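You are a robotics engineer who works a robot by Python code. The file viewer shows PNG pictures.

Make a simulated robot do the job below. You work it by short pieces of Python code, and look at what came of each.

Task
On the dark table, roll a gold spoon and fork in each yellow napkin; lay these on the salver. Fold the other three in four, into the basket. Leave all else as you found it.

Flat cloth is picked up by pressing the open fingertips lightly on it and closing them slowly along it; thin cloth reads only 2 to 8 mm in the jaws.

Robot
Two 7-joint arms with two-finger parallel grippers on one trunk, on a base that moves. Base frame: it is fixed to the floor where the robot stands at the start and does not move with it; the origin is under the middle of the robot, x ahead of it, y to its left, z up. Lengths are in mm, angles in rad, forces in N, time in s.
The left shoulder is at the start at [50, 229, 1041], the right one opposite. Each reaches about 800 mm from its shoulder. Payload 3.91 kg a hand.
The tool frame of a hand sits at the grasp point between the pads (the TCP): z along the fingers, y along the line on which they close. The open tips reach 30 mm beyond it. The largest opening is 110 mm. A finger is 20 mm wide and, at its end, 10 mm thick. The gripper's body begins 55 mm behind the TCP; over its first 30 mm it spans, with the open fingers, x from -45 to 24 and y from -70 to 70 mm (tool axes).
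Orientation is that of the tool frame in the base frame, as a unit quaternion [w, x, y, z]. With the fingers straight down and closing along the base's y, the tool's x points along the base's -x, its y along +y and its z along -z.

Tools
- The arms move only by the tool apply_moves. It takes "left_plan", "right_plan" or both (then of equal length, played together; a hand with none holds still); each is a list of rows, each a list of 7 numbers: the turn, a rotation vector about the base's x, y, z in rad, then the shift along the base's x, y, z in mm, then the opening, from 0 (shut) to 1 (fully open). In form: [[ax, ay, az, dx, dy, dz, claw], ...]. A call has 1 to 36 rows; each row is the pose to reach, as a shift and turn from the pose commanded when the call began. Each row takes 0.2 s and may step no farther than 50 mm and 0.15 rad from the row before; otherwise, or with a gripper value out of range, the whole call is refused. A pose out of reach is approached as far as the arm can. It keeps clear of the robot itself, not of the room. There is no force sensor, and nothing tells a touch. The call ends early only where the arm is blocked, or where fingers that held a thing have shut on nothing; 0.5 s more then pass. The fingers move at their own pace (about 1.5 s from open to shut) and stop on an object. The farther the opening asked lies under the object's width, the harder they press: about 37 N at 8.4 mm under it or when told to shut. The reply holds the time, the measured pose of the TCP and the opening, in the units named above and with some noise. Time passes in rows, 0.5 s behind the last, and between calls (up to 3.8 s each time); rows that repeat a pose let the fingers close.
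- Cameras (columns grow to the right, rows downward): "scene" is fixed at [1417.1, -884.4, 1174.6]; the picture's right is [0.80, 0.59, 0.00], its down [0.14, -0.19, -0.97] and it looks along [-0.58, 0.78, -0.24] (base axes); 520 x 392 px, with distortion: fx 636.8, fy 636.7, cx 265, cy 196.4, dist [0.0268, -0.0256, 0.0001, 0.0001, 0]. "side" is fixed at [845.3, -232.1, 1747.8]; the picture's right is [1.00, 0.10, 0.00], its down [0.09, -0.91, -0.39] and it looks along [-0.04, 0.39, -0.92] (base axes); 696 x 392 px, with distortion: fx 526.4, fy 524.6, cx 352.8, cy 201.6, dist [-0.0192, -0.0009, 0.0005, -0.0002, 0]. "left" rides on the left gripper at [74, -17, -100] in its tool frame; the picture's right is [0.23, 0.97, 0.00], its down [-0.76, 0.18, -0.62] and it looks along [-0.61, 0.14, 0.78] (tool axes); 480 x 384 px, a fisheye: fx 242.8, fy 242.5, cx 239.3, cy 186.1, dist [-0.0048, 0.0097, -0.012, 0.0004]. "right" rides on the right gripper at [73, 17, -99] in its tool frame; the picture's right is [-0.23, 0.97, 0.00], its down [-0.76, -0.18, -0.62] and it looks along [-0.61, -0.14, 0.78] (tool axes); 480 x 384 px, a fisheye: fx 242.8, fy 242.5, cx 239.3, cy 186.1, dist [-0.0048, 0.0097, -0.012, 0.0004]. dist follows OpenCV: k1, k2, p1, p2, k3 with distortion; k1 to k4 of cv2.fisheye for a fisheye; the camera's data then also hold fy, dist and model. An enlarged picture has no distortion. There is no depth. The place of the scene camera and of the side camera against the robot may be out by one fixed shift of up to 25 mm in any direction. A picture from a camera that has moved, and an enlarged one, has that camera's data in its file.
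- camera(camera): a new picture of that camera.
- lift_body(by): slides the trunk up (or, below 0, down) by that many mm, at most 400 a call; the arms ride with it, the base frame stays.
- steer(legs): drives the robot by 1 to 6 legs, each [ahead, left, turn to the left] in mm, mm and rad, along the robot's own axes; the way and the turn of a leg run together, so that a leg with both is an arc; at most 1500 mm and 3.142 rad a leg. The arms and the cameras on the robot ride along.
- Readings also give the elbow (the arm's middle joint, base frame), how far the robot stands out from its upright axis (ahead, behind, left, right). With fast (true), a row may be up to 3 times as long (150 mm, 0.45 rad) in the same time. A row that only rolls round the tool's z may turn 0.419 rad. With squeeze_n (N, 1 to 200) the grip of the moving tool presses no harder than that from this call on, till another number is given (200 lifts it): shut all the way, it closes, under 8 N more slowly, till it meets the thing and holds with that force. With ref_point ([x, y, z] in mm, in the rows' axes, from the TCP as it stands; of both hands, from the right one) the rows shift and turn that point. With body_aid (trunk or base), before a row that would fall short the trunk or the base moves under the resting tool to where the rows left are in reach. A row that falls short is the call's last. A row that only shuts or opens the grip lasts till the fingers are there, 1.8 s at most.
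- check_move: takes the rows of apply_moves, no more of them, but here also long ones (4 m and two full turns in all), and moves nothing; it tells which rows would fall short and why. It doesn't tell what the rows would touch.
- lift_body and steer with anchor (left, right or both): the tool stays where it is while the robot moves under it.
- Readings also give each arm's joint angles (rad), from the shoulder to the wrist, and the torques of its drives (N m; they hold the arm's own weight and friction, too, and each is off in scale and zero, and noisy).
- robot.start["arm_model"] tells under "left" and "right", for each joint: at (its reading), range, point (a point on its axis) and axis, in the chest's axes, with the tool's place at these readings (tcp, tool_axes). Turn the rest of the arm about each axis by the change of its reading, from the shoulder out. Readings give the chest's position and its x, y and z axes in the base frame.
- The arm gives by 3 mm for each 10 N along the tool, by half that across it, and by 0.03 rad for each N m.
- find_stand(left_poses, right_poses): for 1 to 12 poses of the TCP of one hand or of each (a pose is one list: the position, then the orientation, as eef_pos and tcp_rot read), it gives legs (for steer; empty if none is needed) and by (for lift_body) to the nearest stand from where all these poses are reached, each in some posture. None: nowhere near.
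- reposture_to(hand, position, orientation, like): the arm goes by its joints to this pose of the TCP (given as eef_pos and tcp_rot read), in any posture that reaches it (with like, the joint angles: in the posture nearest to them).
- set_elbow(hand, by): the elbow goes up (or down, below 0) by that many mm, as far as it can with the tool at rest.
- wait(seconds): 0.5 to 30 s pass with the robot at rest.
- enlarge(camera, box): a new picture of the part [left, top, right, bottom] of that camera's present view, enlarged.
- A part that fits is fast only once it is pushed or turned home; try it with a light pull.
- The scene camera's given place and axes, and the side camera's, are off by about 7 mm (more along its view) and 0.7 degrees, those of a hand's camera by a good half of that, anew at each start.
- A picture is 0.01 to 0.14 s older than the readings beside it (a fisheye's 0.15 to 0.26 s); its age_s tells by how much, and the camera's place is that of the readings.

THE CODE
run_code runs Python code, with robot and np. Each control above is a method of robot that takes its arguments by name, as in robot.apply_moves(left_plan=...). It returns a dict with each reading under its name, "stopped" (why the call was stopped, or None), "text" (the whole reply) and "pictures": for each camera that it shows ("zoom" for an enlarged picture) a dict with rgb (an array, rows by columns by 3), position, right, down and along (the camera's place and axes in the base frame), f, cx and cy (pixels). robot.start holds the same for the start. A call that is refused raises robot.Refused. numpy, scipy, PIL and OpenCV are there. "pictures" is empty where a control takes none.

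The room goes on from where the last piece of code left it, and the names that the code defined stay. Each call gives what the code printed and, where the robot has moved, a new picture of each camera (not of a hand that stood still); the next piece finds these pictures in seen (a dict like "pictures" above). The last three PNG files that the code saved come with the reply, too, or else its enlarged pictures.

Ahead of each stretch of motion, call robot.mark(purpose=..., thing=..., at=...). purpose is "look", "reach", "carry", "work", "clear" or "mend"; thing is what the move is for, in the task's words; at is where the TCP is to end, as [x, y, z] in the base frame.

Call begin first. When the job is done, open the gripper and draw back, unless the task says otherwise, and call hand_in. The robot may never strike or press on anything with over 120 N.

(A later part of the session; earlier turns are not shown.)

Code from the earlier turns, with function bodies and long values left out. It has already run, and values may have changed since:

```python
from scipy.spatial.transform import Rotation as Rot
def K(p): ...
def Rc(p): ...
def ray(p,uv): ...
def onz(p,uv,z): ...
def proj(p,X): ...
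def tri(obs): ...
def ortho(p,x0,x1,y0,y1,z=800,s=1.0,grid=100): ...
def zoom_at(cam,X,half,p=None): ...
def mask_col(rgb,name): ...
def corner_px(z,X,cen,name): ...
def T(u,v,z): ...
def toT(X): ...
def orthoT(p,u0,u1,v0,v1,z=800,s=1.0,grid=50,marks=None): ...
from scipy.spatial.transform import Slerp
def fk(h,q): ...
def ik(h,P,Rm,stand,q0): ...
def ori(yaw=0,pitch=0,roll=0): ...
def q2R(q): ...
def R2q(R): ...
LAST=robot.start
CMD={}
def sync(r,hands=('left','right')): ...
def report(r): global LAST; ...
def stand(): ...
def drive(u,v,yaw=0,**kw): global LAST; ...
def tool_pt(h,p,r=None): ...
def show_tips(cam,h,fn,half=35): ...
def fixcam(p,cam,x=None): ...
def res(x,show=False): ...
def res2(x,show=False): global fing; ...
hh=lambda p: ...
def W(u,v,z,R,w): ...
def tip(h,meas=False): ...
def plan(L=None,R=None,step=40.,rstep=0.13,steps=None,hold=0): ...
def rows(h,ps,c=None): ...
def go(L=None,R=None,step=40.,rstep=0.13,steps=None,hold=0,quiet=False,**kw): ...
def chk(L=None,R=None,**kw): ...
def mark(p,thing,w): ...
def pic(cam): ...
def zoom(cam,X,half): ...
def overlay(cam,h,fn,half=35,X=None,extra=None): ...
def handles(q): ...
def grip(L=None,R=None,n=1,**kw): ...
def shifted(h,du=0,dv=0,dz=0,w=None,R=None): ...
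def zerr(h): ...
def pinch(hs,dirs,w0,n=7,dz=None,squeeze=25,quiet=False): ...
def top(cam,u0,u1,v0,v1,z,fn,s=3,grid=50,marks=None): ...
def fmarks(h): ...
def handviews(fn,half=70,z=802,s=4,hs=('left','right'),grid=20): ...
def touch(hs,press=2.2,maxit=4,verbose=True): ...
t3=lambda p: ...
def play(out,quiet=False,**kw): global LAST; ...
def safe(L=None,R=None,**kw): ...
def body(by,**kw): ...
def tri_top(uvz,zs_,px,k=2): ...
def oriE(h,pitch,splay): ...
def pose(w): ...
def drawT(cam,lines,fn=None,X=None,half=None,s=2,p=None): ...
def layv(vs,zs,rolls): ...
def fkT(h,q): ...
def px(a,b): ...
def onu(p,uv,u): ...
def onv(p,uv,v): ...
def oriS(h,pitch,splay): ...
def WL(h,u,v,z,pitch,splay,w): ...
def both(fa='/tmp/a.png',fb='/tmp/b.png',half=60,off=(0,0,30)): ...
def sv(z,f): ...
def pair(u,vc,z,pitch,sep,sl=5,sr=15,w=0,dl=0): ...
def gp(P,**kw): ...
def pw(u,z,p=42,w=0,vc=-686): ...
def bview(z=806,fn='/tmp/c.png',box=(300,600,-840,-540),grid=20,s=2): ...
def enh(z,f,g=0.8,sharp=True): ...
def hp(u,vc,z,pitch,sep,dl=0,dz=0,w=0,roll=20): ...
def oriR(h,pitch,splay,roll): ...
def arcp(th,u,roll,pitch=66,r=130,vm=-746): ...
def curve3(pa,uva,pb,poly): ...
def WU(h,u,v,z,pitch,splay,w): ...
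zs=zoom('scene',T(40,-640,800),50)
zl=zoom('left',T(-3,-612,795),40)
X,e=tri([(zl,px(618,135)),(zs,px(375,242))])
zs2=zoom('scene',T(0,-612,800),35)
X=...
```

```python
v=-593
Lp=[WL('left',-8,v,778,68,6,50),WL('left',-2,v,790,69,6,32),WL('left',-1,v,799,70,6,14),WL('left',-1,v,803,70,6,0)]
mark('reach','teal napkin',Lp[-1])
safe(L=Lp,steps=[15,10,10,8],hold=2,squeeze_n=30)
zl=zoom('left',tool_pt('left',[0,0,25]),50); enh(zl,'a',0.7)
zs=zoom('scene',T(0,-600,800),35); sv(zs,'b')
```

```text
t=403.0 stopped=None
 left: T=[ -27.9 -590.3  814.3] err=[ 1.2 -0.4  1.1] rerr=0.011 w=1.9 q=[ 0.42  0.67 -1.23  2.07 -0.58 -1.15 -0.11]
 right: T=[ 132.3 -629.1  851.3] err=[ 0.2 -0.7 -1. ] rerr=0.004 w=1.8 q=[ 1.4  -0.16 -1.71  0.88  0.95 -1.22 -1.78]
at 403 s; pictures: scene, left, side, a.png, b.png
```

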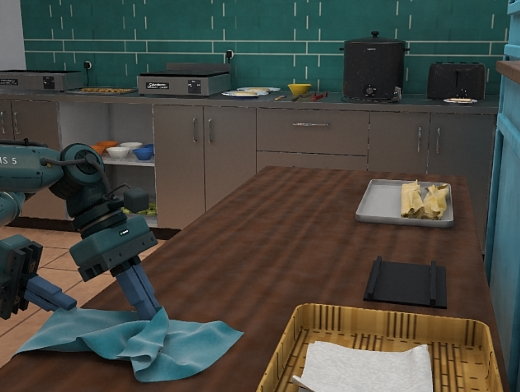

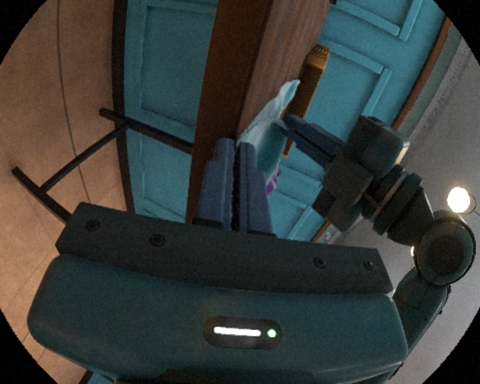

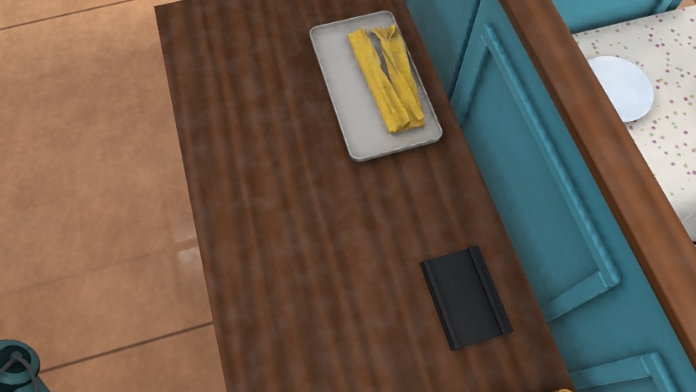

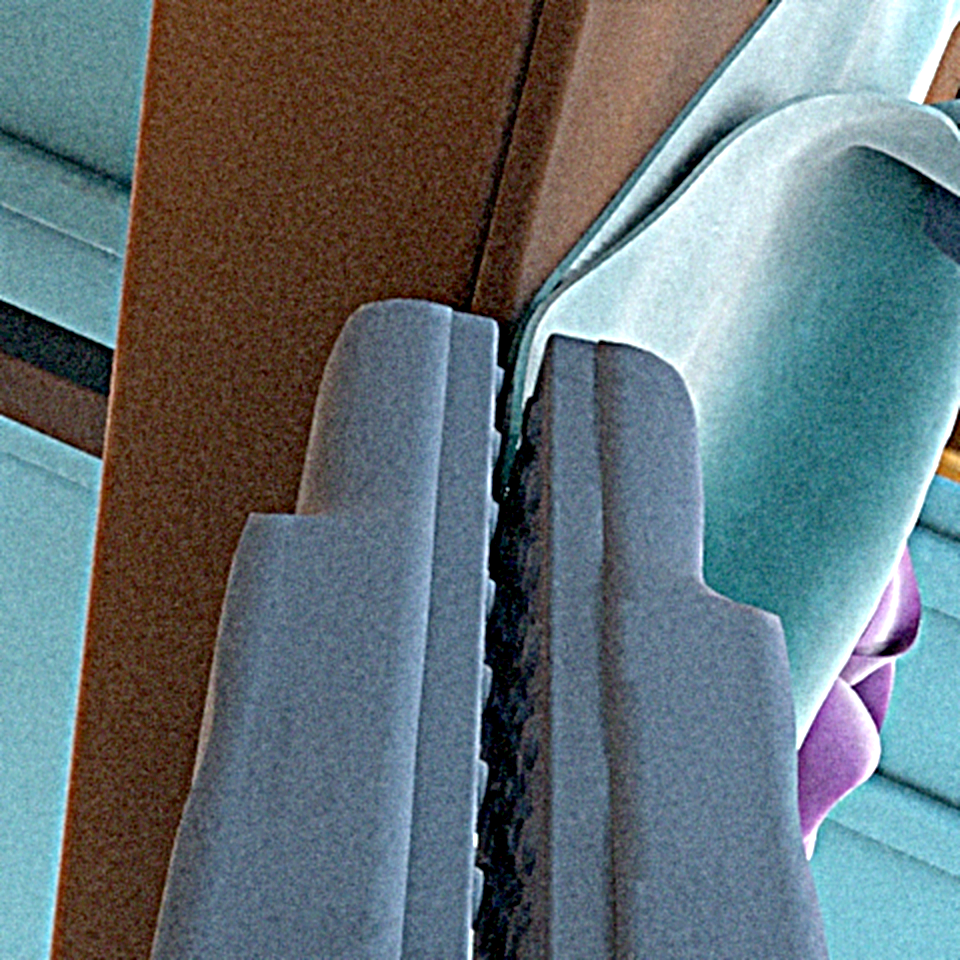

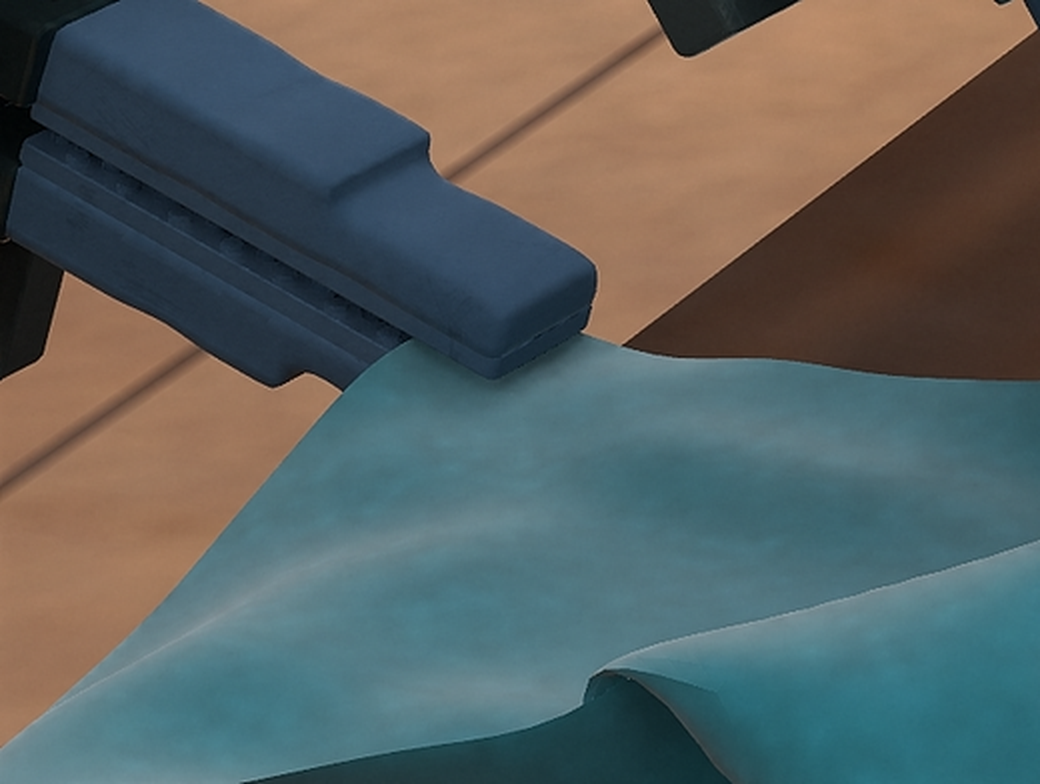

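```python
zl=zoom('left',tool_pt('left',[8,0,24]),20); enh(zl,'a',0.55)
print([ (d,((proj(zl,tool_pt('left',[8,0,d]))[0]+.5)*2).round()) for d in (30,25,20,15,10)])
```

```text
[(30, array([487., 419.])), (25, array([485., 477.])), (20, array([484., 538.])), (15, array([482., 603.])), (10, array([480., 671.]))]
at 403 s; pictures: a.png
```

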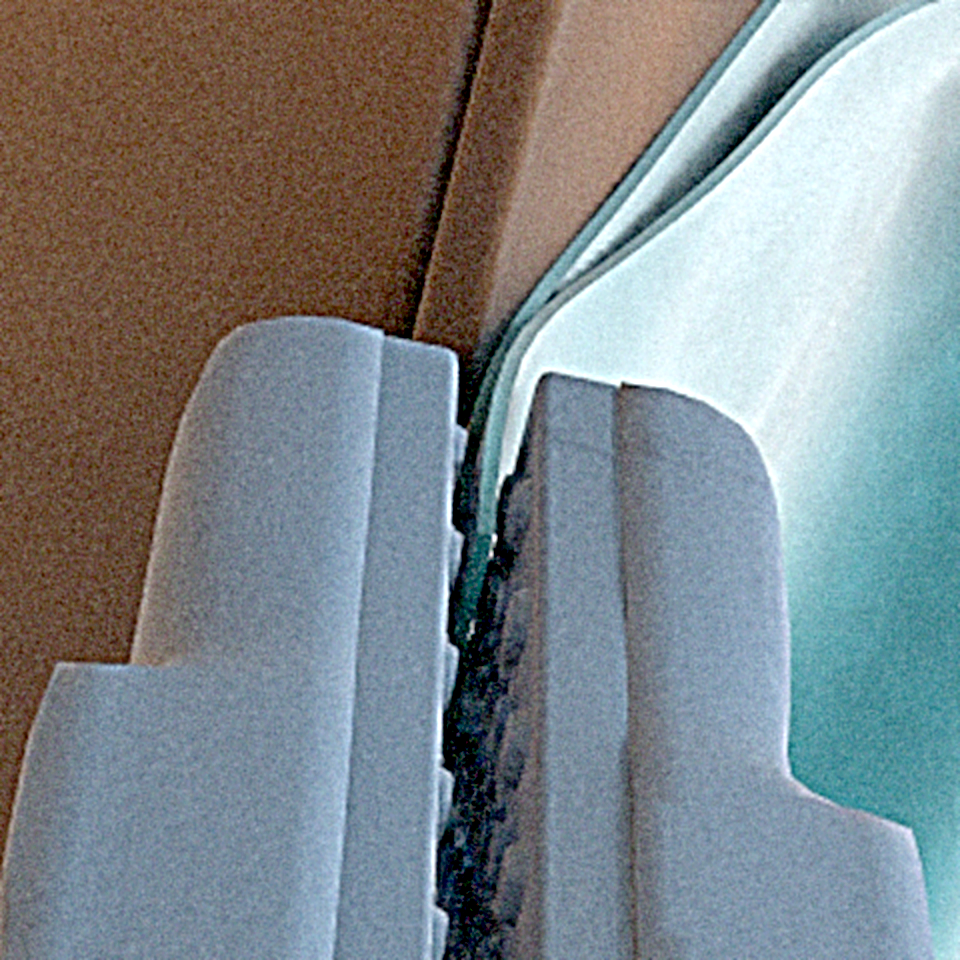

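```python
R0=CMD['right'][1]; R1=oriS('right',68,14)
sl=Slerp([0,1],Rot.concatenate([R0,R1]))
Rp=[shifted('right',dz=2,w=16),W(135,-650,872,sl(0.1),22),W(40,-725,885,sl(0.55),40),W(-38,-728,845,sl(0.9),56),WL('right',-38,-718,765,68,14,60)]
chk(R=Rp)
mark('reach','teal napkin',Rp[-1])
safe(R=Rp)
zr=zoom('right',T(0,-715,795),90); enh(zr,'a',0.7)
zs=zoom('scene',T(0,-690,800),55); sv(zs,'b')
```

```text
14 rows: every row is in reach
t=406.4 stopped=None
 left: T=[ -28.  -590.1  814.3] err=[ 1.  -0.3  1.1] rerr=0.011 w=1.9 q=[ 0.42  0.67 -1.23  2.06 -0.59 -1.15 -0.11]
 right: T=[ -53.3 -725.6  803. ] err=[ 0.5 -0.3 -0.7] rerr=0.004 w=60.6 q=[ 0.77  0.53 -1.67  2.01 -0.5  -1.28  0.12]
at 406 s; pictures: scene, right, side, a.png, b.png
```

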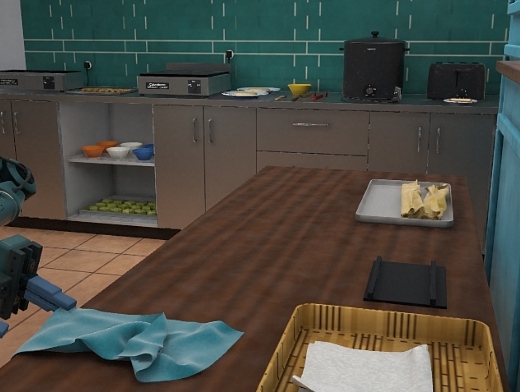

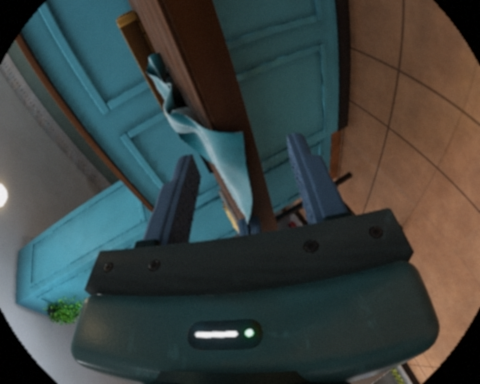

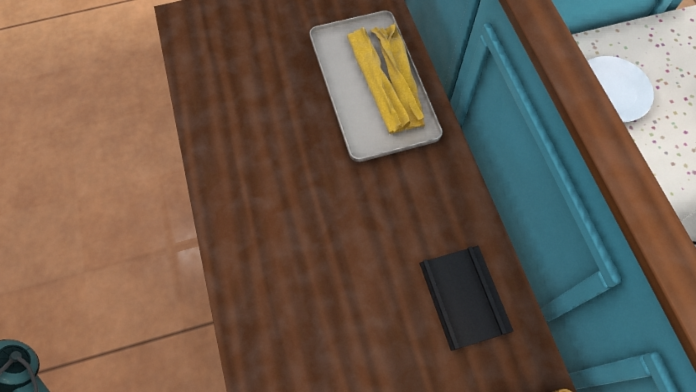

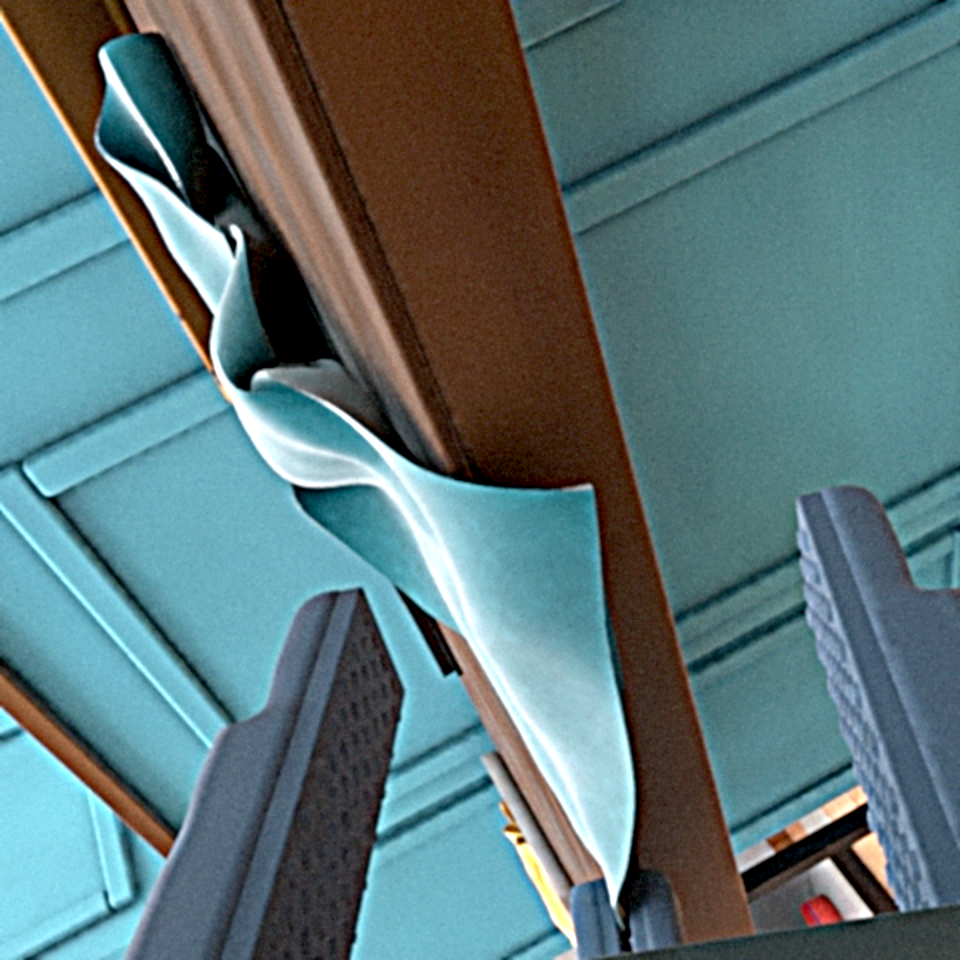

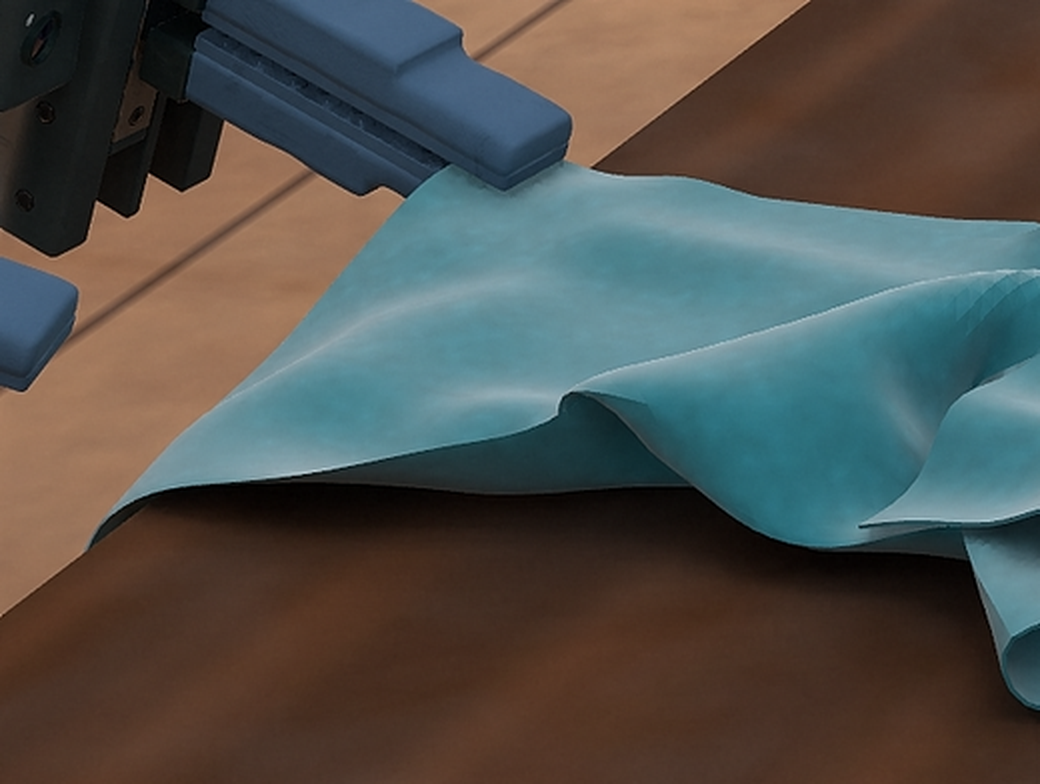

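```python
print(toT(np.array(zr['position'])))
for uv in [(592,487),(450,477),(520,488),(600,600),(632,770)]:
    print(uv,[onu(zr,px(*uv),u).round(1) for u in (3,-5,-12,-18)])
im=drawT('right',[[(3,-560,800),(3,-790,800)],[(3,-560,772),(3,-790,772)],[(3,-728,800),(3,-728,772)],[(3,-728,800),(-17,-728,800)],[(3,-708,800),(3,-708,772)]],'/tmp/b.png',X=T(-3,-722,790),half=50)
print(toT(onz(zs,px(88,548),790)),toT(onz(zs,px(145,497),803)))
```

```text
[-136.16 -832.22  818.23]
(592, 487) [array([   3. , -713.3,  778.2]), array([  -5. , -720.1,  780.5]), array([ -12. , -726.1,  782.5]), array([ -18. , -731.2,  784.2])]
(450, 477) [array([   3. , -727.8,  799.9]), array([  -5. , -733.8,  800.9]), array([ -12. , -739. ,  801.9]), array([ -18. , -743.5,  802.7])]
(520, 488) [array([   3. , -719.8,  789.9]), array([  -5. , -726.3,  791.5]), array([ -12. , -731.9,  793. ]), array([ -18. , -736.8,  794.2])]
(600, 600) [array([   3. , -688.2,  782.3]), array([  -5. , -696.5,  784.4]), array([ -12. , -703.8,  786.2]), array([ -18. , -710. ,  787.8])]
(632, 770) [array([   3. , -635.2,  786.2]), array([  -5. , -646.6,  788.1]), array([ -12. , -656.5,  789.7]), array([ -18. , -665. ,  791.1])]
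[  -8.88 -727.    790.  ] [   5.64 -729.71  803.  ]
at 406 s; pictures: b.png
```

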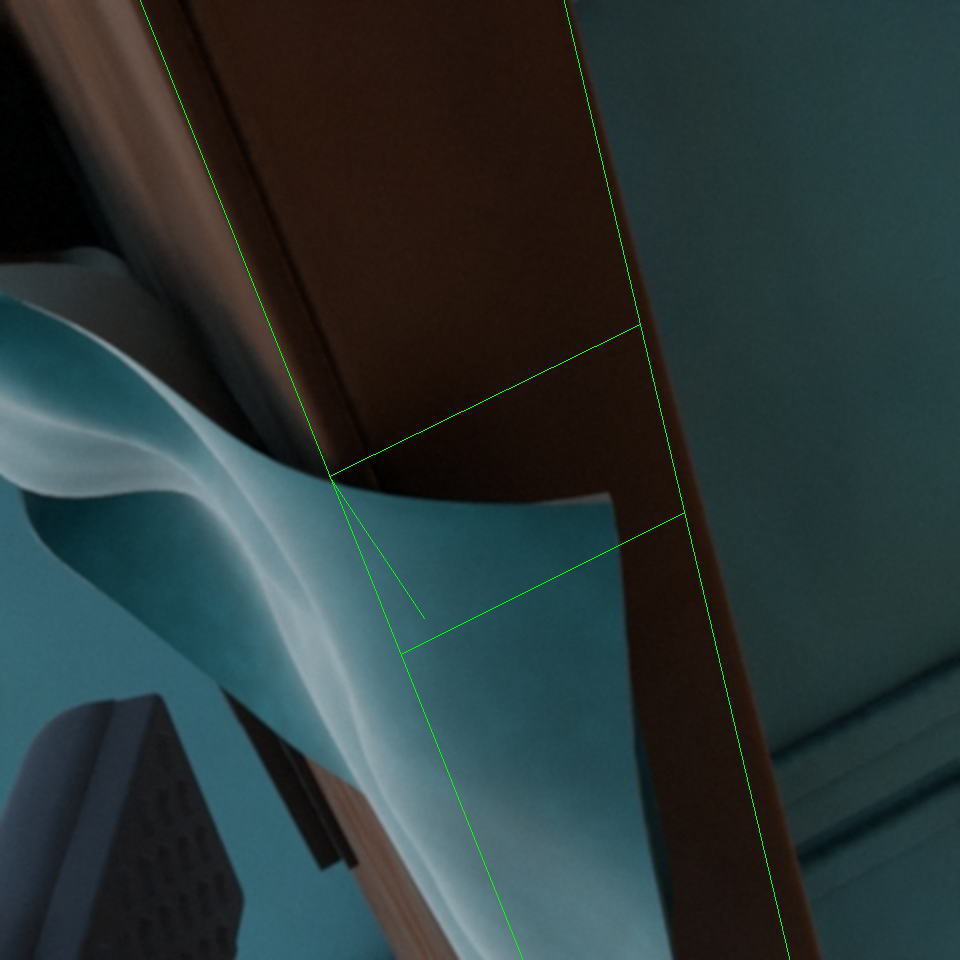

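```python
v=-716
Rp=[WL('right',-14,v,766,75,14,60),WL('right',-1,v,771,77,14,58),WL('right',-1,v,778,77,14,54),WL('right',-4,v,785,76,14,46),WL('right',-7,v,793,74,14,32),WL('right',-7,v,800,72,14,16),WL('right',-5,v,804,70,14,0)]
mark('reach','teal napkin',Rp[-1])
safe(R=Rp,steps=[20,12,8,9,10,10,9],hold=2,squeeze_n=30)
zr=zoom('right',tool_pt('right',[0,0,25]),50); enh(zr,'a',0.7)
zs=zoom('scene',T(0,-670,800),60); sv(zs,'b')
```

```text
t=408.8 stopped=None
 left: T=[ -28.  -590.1  814.3] err=[ 1.  -0.3  1.1] rerr=0.011 w=1.9 q=[ 0.42  0.67 -1.23  2.06 -0.59 -1.15 -0.11]
 right: T=[ -31.6 -723.7  813.7] err=[ 0.8 -0.5 -0.3] rerr=0.003 w=2.1 q=[ 0.81  0.52 -1.65  1.98 -0.48 -1.25  0.12]
at 409 s; pictures: scene, right, side, a.png, b.png
```

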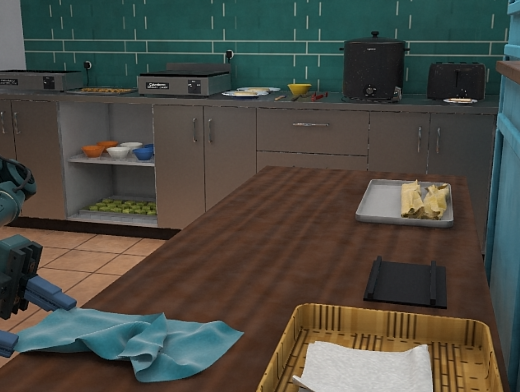

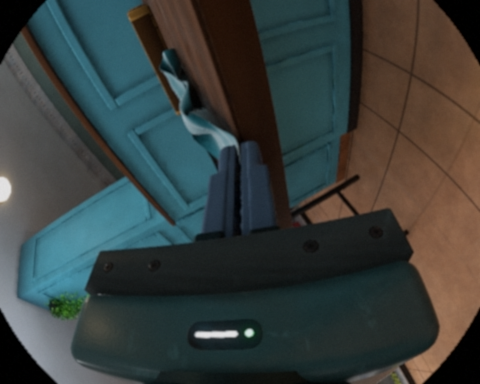

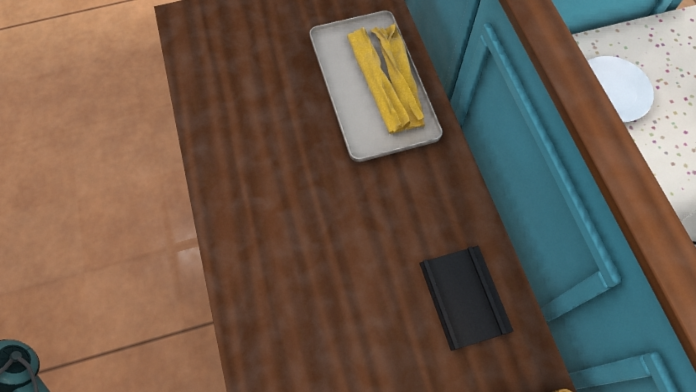

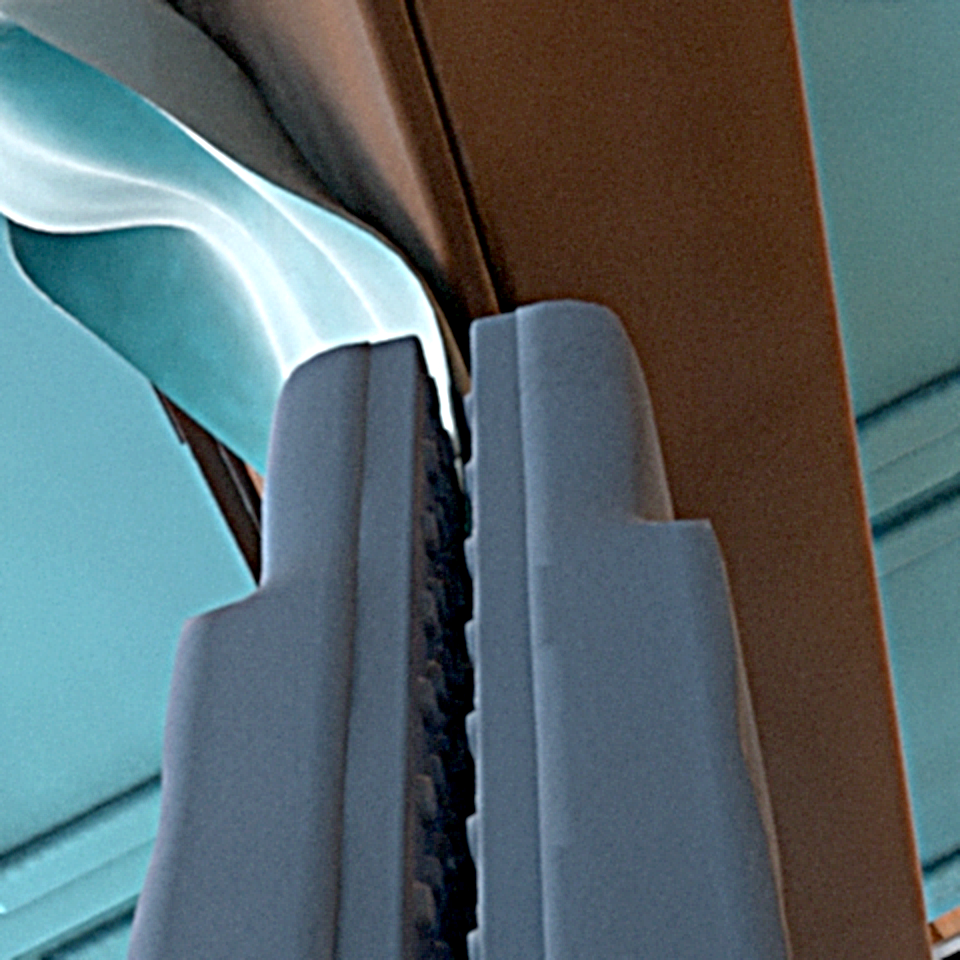

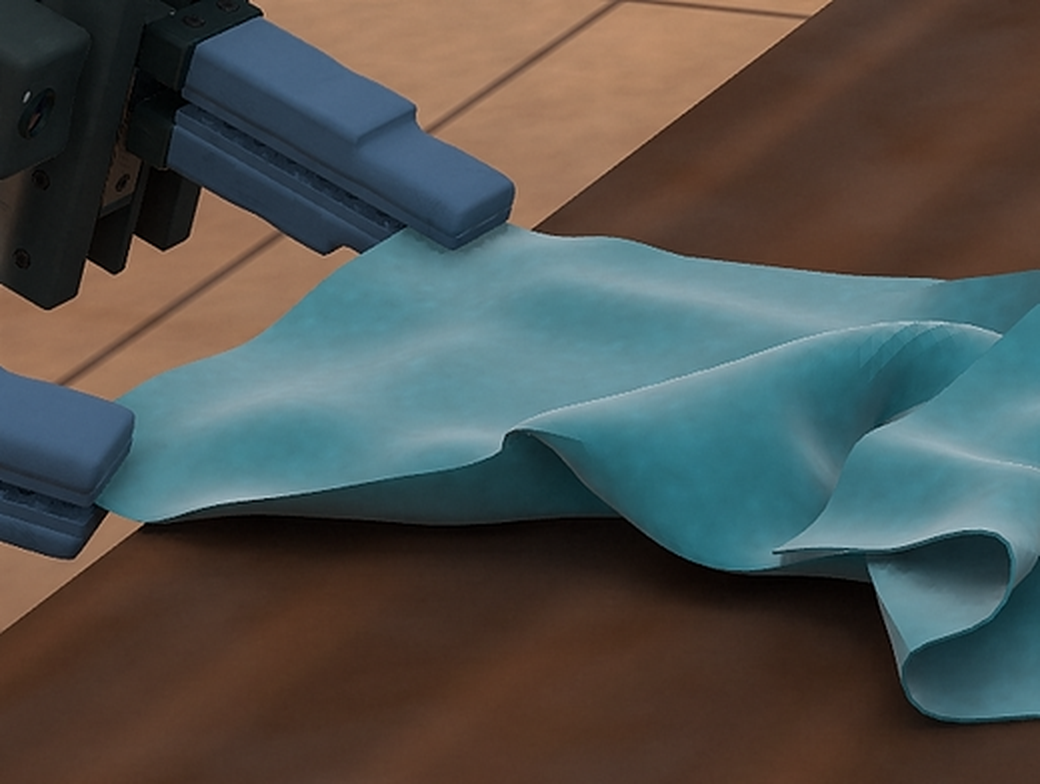

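```python
def pt(u,z,p=42,w=0,vc=-686,sep=125,dl=0): return pair(u,vc,z,p,sep,dl=dl,w=w)
P=[pt(8,835,66,vc=-655,sep=123,dl=2),pt(35,910,56,vc=-660),pt(45,1000,47,vc=-670),pt(25,1075,42,vc=-680),pt(15,1120,42)]
mark('carry','teal napkin',P[-1][1])
gp(P,steps=[20,30,35,35,30],hold=2)
zs=zoom('scene',T(20,-686,970),190); sv(zs,'a')
```

```text
t=411.8 stopped=None
 left: T=[  -3.9 -620.3 1141.5] err=[ 1.1  0.6 -0.7] rerr=0.005 w=1.9 q=[ 1.52  0.45 -0.96  2.    1.01 -1.91 -0.36]
 right: T=[  -3.4 -756.4 1141. ] err=[ 1.  -0.1 -0.5] rerr=0.002 w=1.9 q=[ 1.58  0.53 -1.05  2.02  1.13 -1.65 -0.33]
at 412 s; pictures: scene, right, left, side, a.png
```

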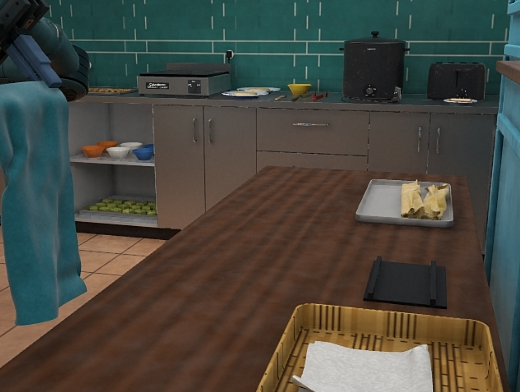

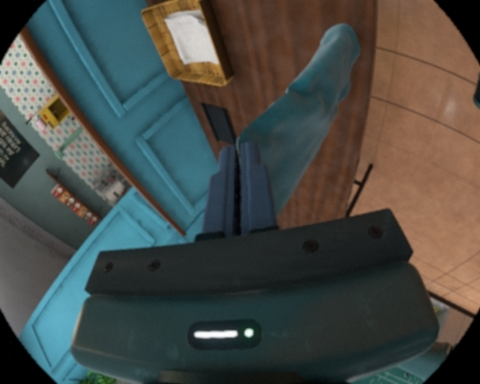

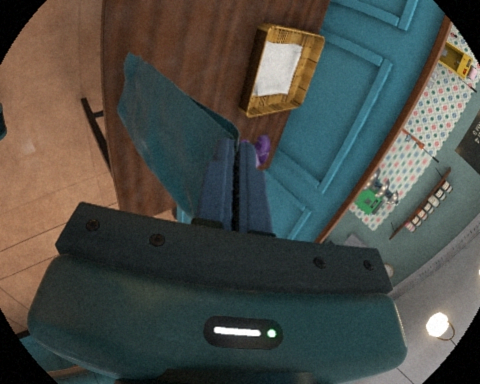

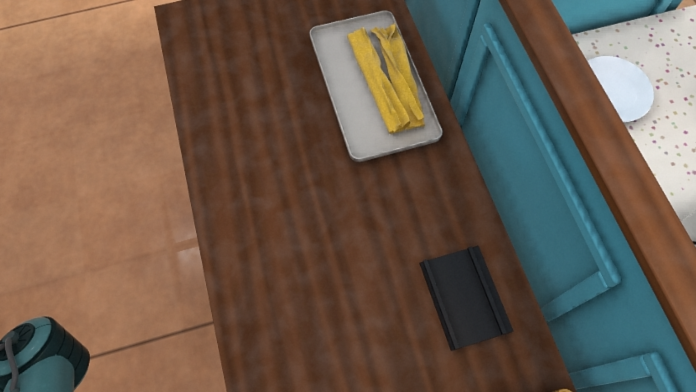

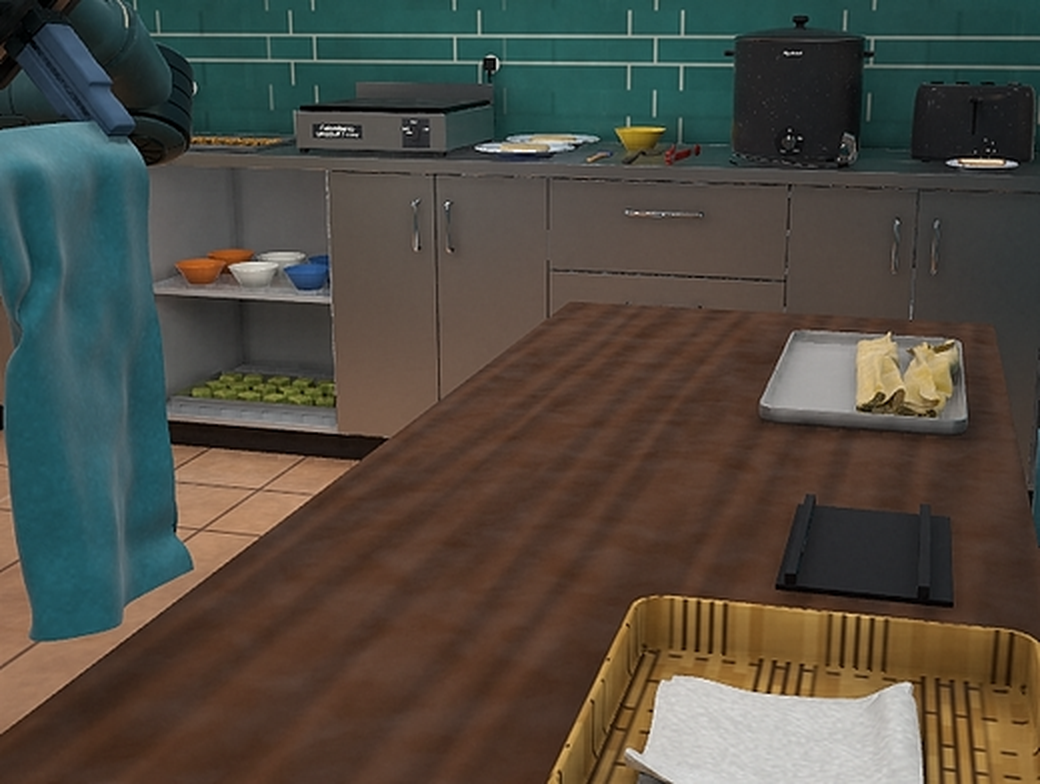

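```python
zl=zoom('left',T(35,-640,900),60); enh(zl,'a',0.6)
zr=zoom('right',T(35,-720,900),60); enh(zr,'b',0.6)
zs=zoom('scene',T(30,-680,880),70); enh(zs,'c',0.7)
```

```text
at 414 s; pictures: a.png, b.png, c.png
```

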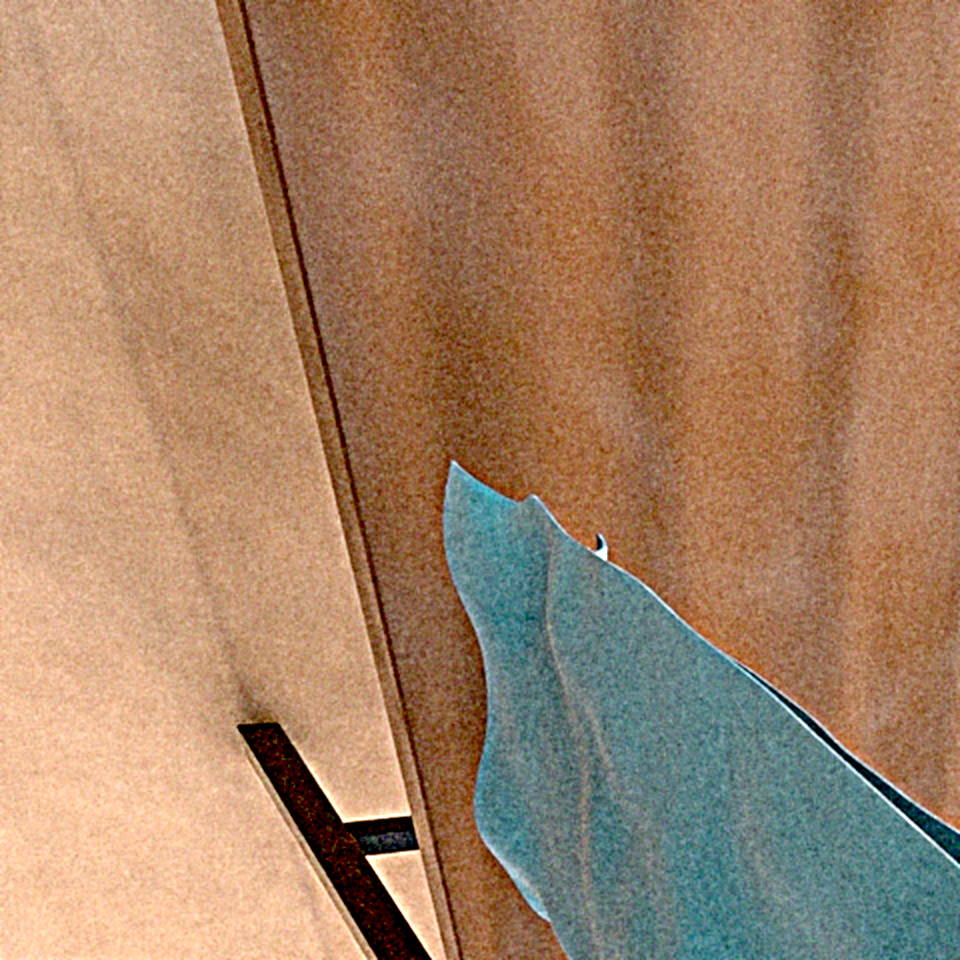

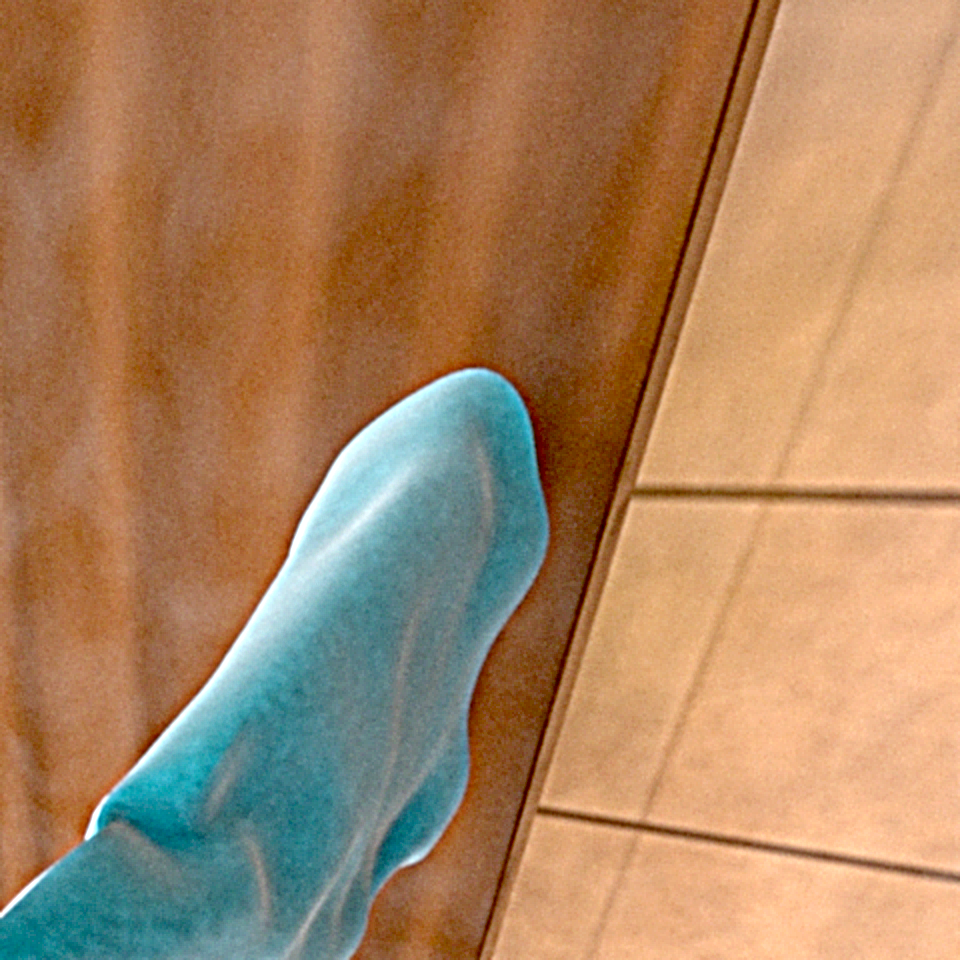

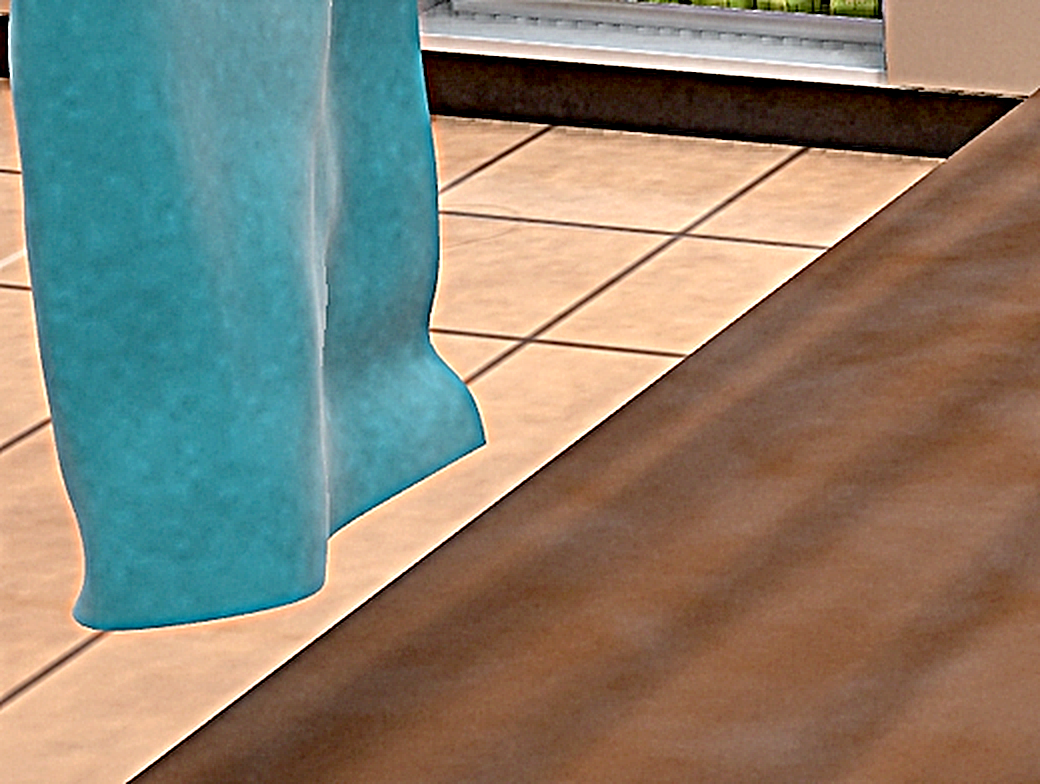

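```python
P=[pt(22,1085),pt(50,1055),pt(85,1030)]
w=pt(355,1030)[1]
mark('carry','teal napkin',w)
gp(P,step=25,quiet=True)
drive(-205,-688)
sync(LAST)
print(tip('left'),tip('right'))
zs=zoom('scene',T(290,-686,880),170); sv(zs,'a')
bview(803,'/tmp/c.png',box=(150,600,-840,-540))
```

```text
t=417.6 stopped=None
 left: T=[ 344.1 -609.4 1051.6] err=[0. 0. 0.] rerr=0.000 w=1.9 q=[ 1.45  0.52 -1.2   1.86  0.88 -1.57 -0.4 ]
 right: T=[ 344.9 -745.6 1050.6] err=[0. 0. 0.] rerr=0.000 w=1.9 q=[ 1.41  0.54 -1.17  1.86  0.94 -1.41 -0.44]
stand (array([-198.28, -687.55]), np.float64(0.26620198098151426))
[ 364.1  -612.01 1029.42] [ 364.24 -737.8  1029.06]
at 418 s; pictures: scene, right, left, side, a.png, c.png
```

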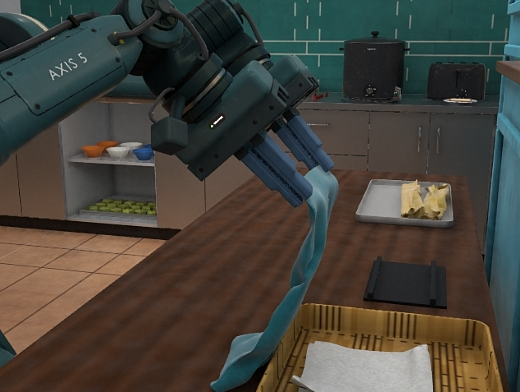

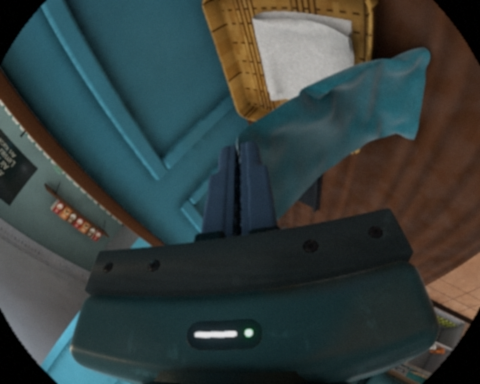

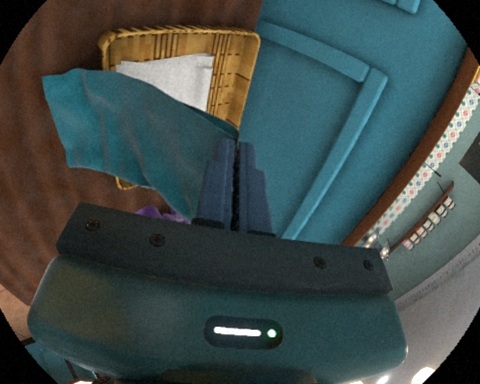

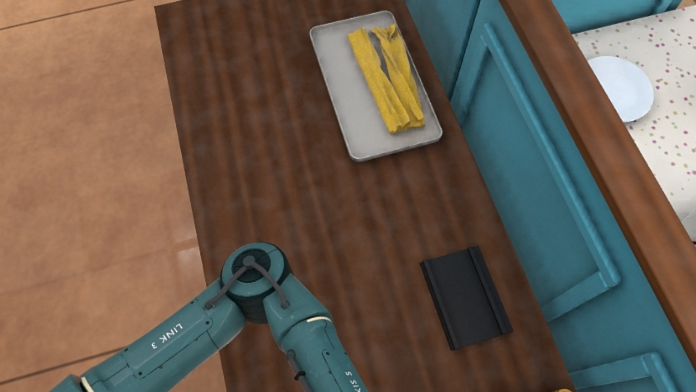

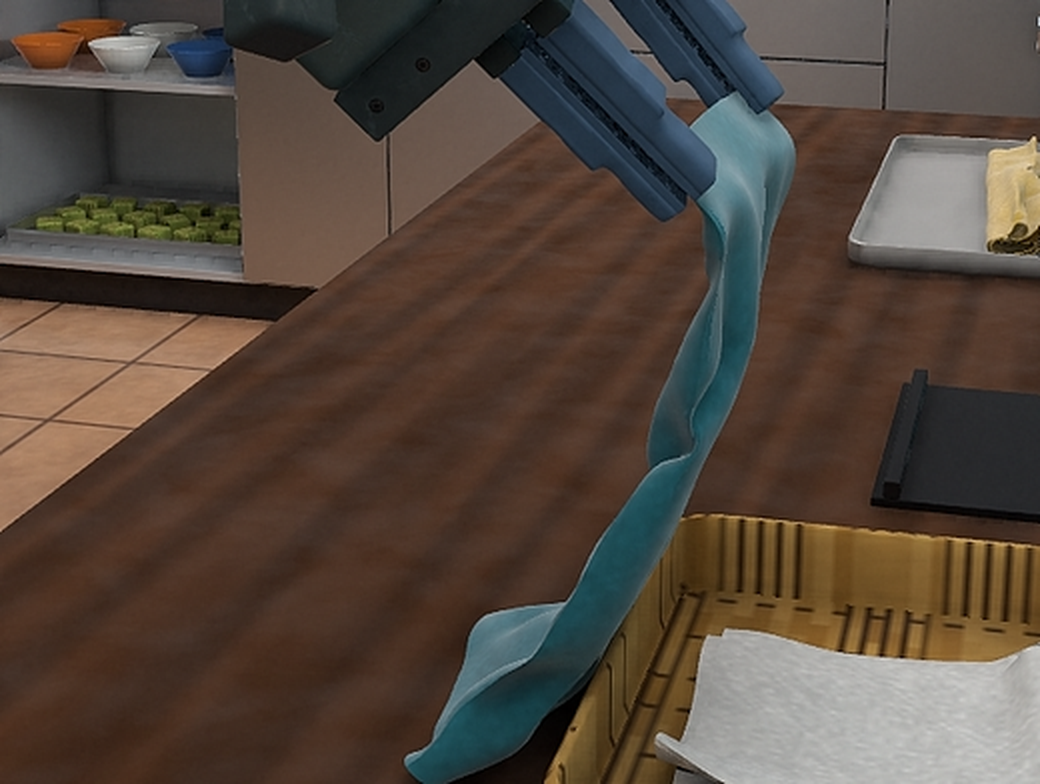

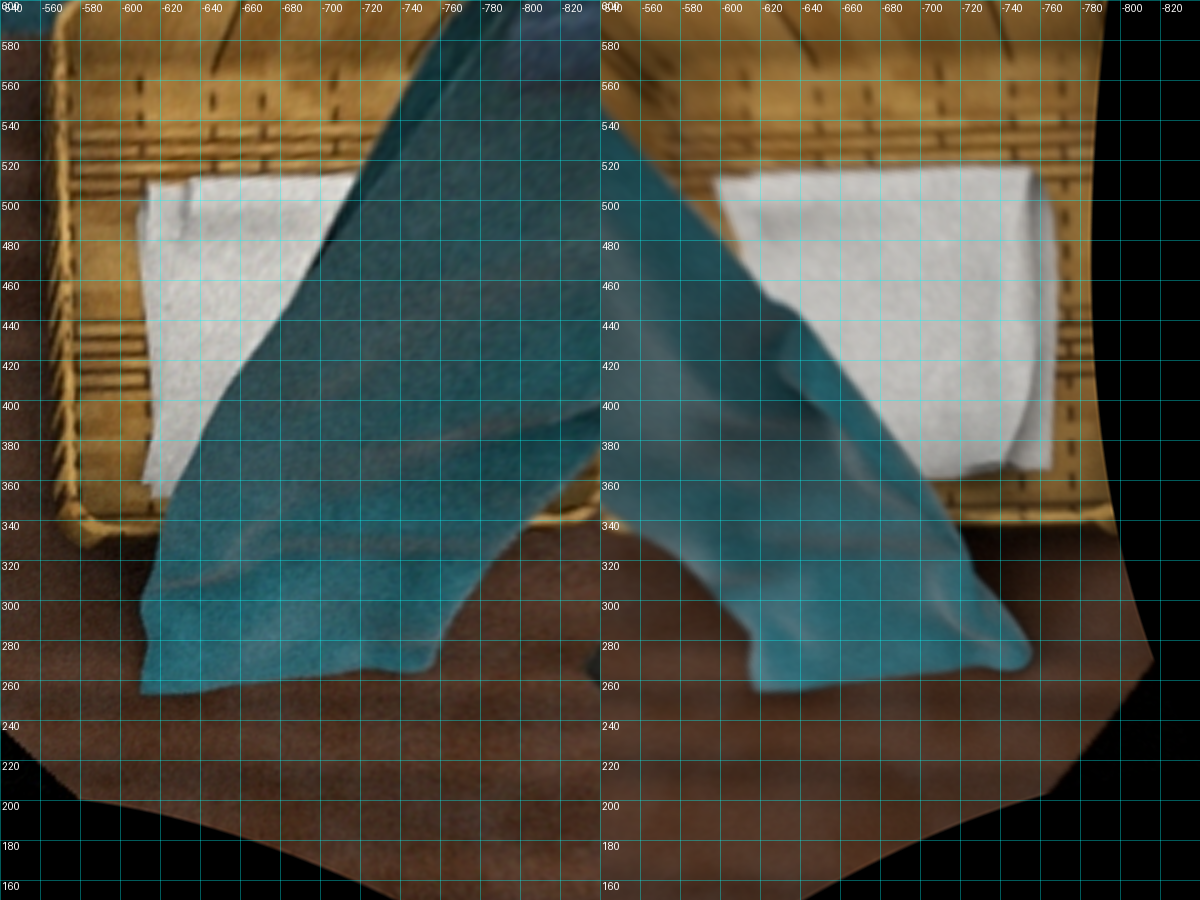

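```python
vc=-685
P=[pt(400,1016,vc=-680),pt(450,1000,vc=vc),pt(500,993,vc=vc),pt(522,986,vc=vc),pt(513,958,vc=vc),pt(506,940,vc=vc)]
mark('carry','teal napkin',P[-1][1])
gp(P,steps=[25,25,22,15,15,12])
zs=zoom('scene',T(440,-686,860),130); sv(zs,'a')
bview(814,'/tmp/c.png')
```

```text
t=421.3 stopped=None
 left: T=[ 485.1 -619.5  962.5] err=[-0.9  0.3  0.3] rerr=0.004 w=1.9 q=[ 1.37  0.28 -1.28  1.19  0.79 -1.16 -0.67]
 right: T=[ 485.7 -756.2  961.9] err=[-0.9 -1.   0.4] rerr=0.006 w=1.9 q=[ 1.31  0.34 -1.2   1.21  0.9  -1.03 -0.81]
at 422 s; pictures: scene, right, left, side, a.png, c.png
```

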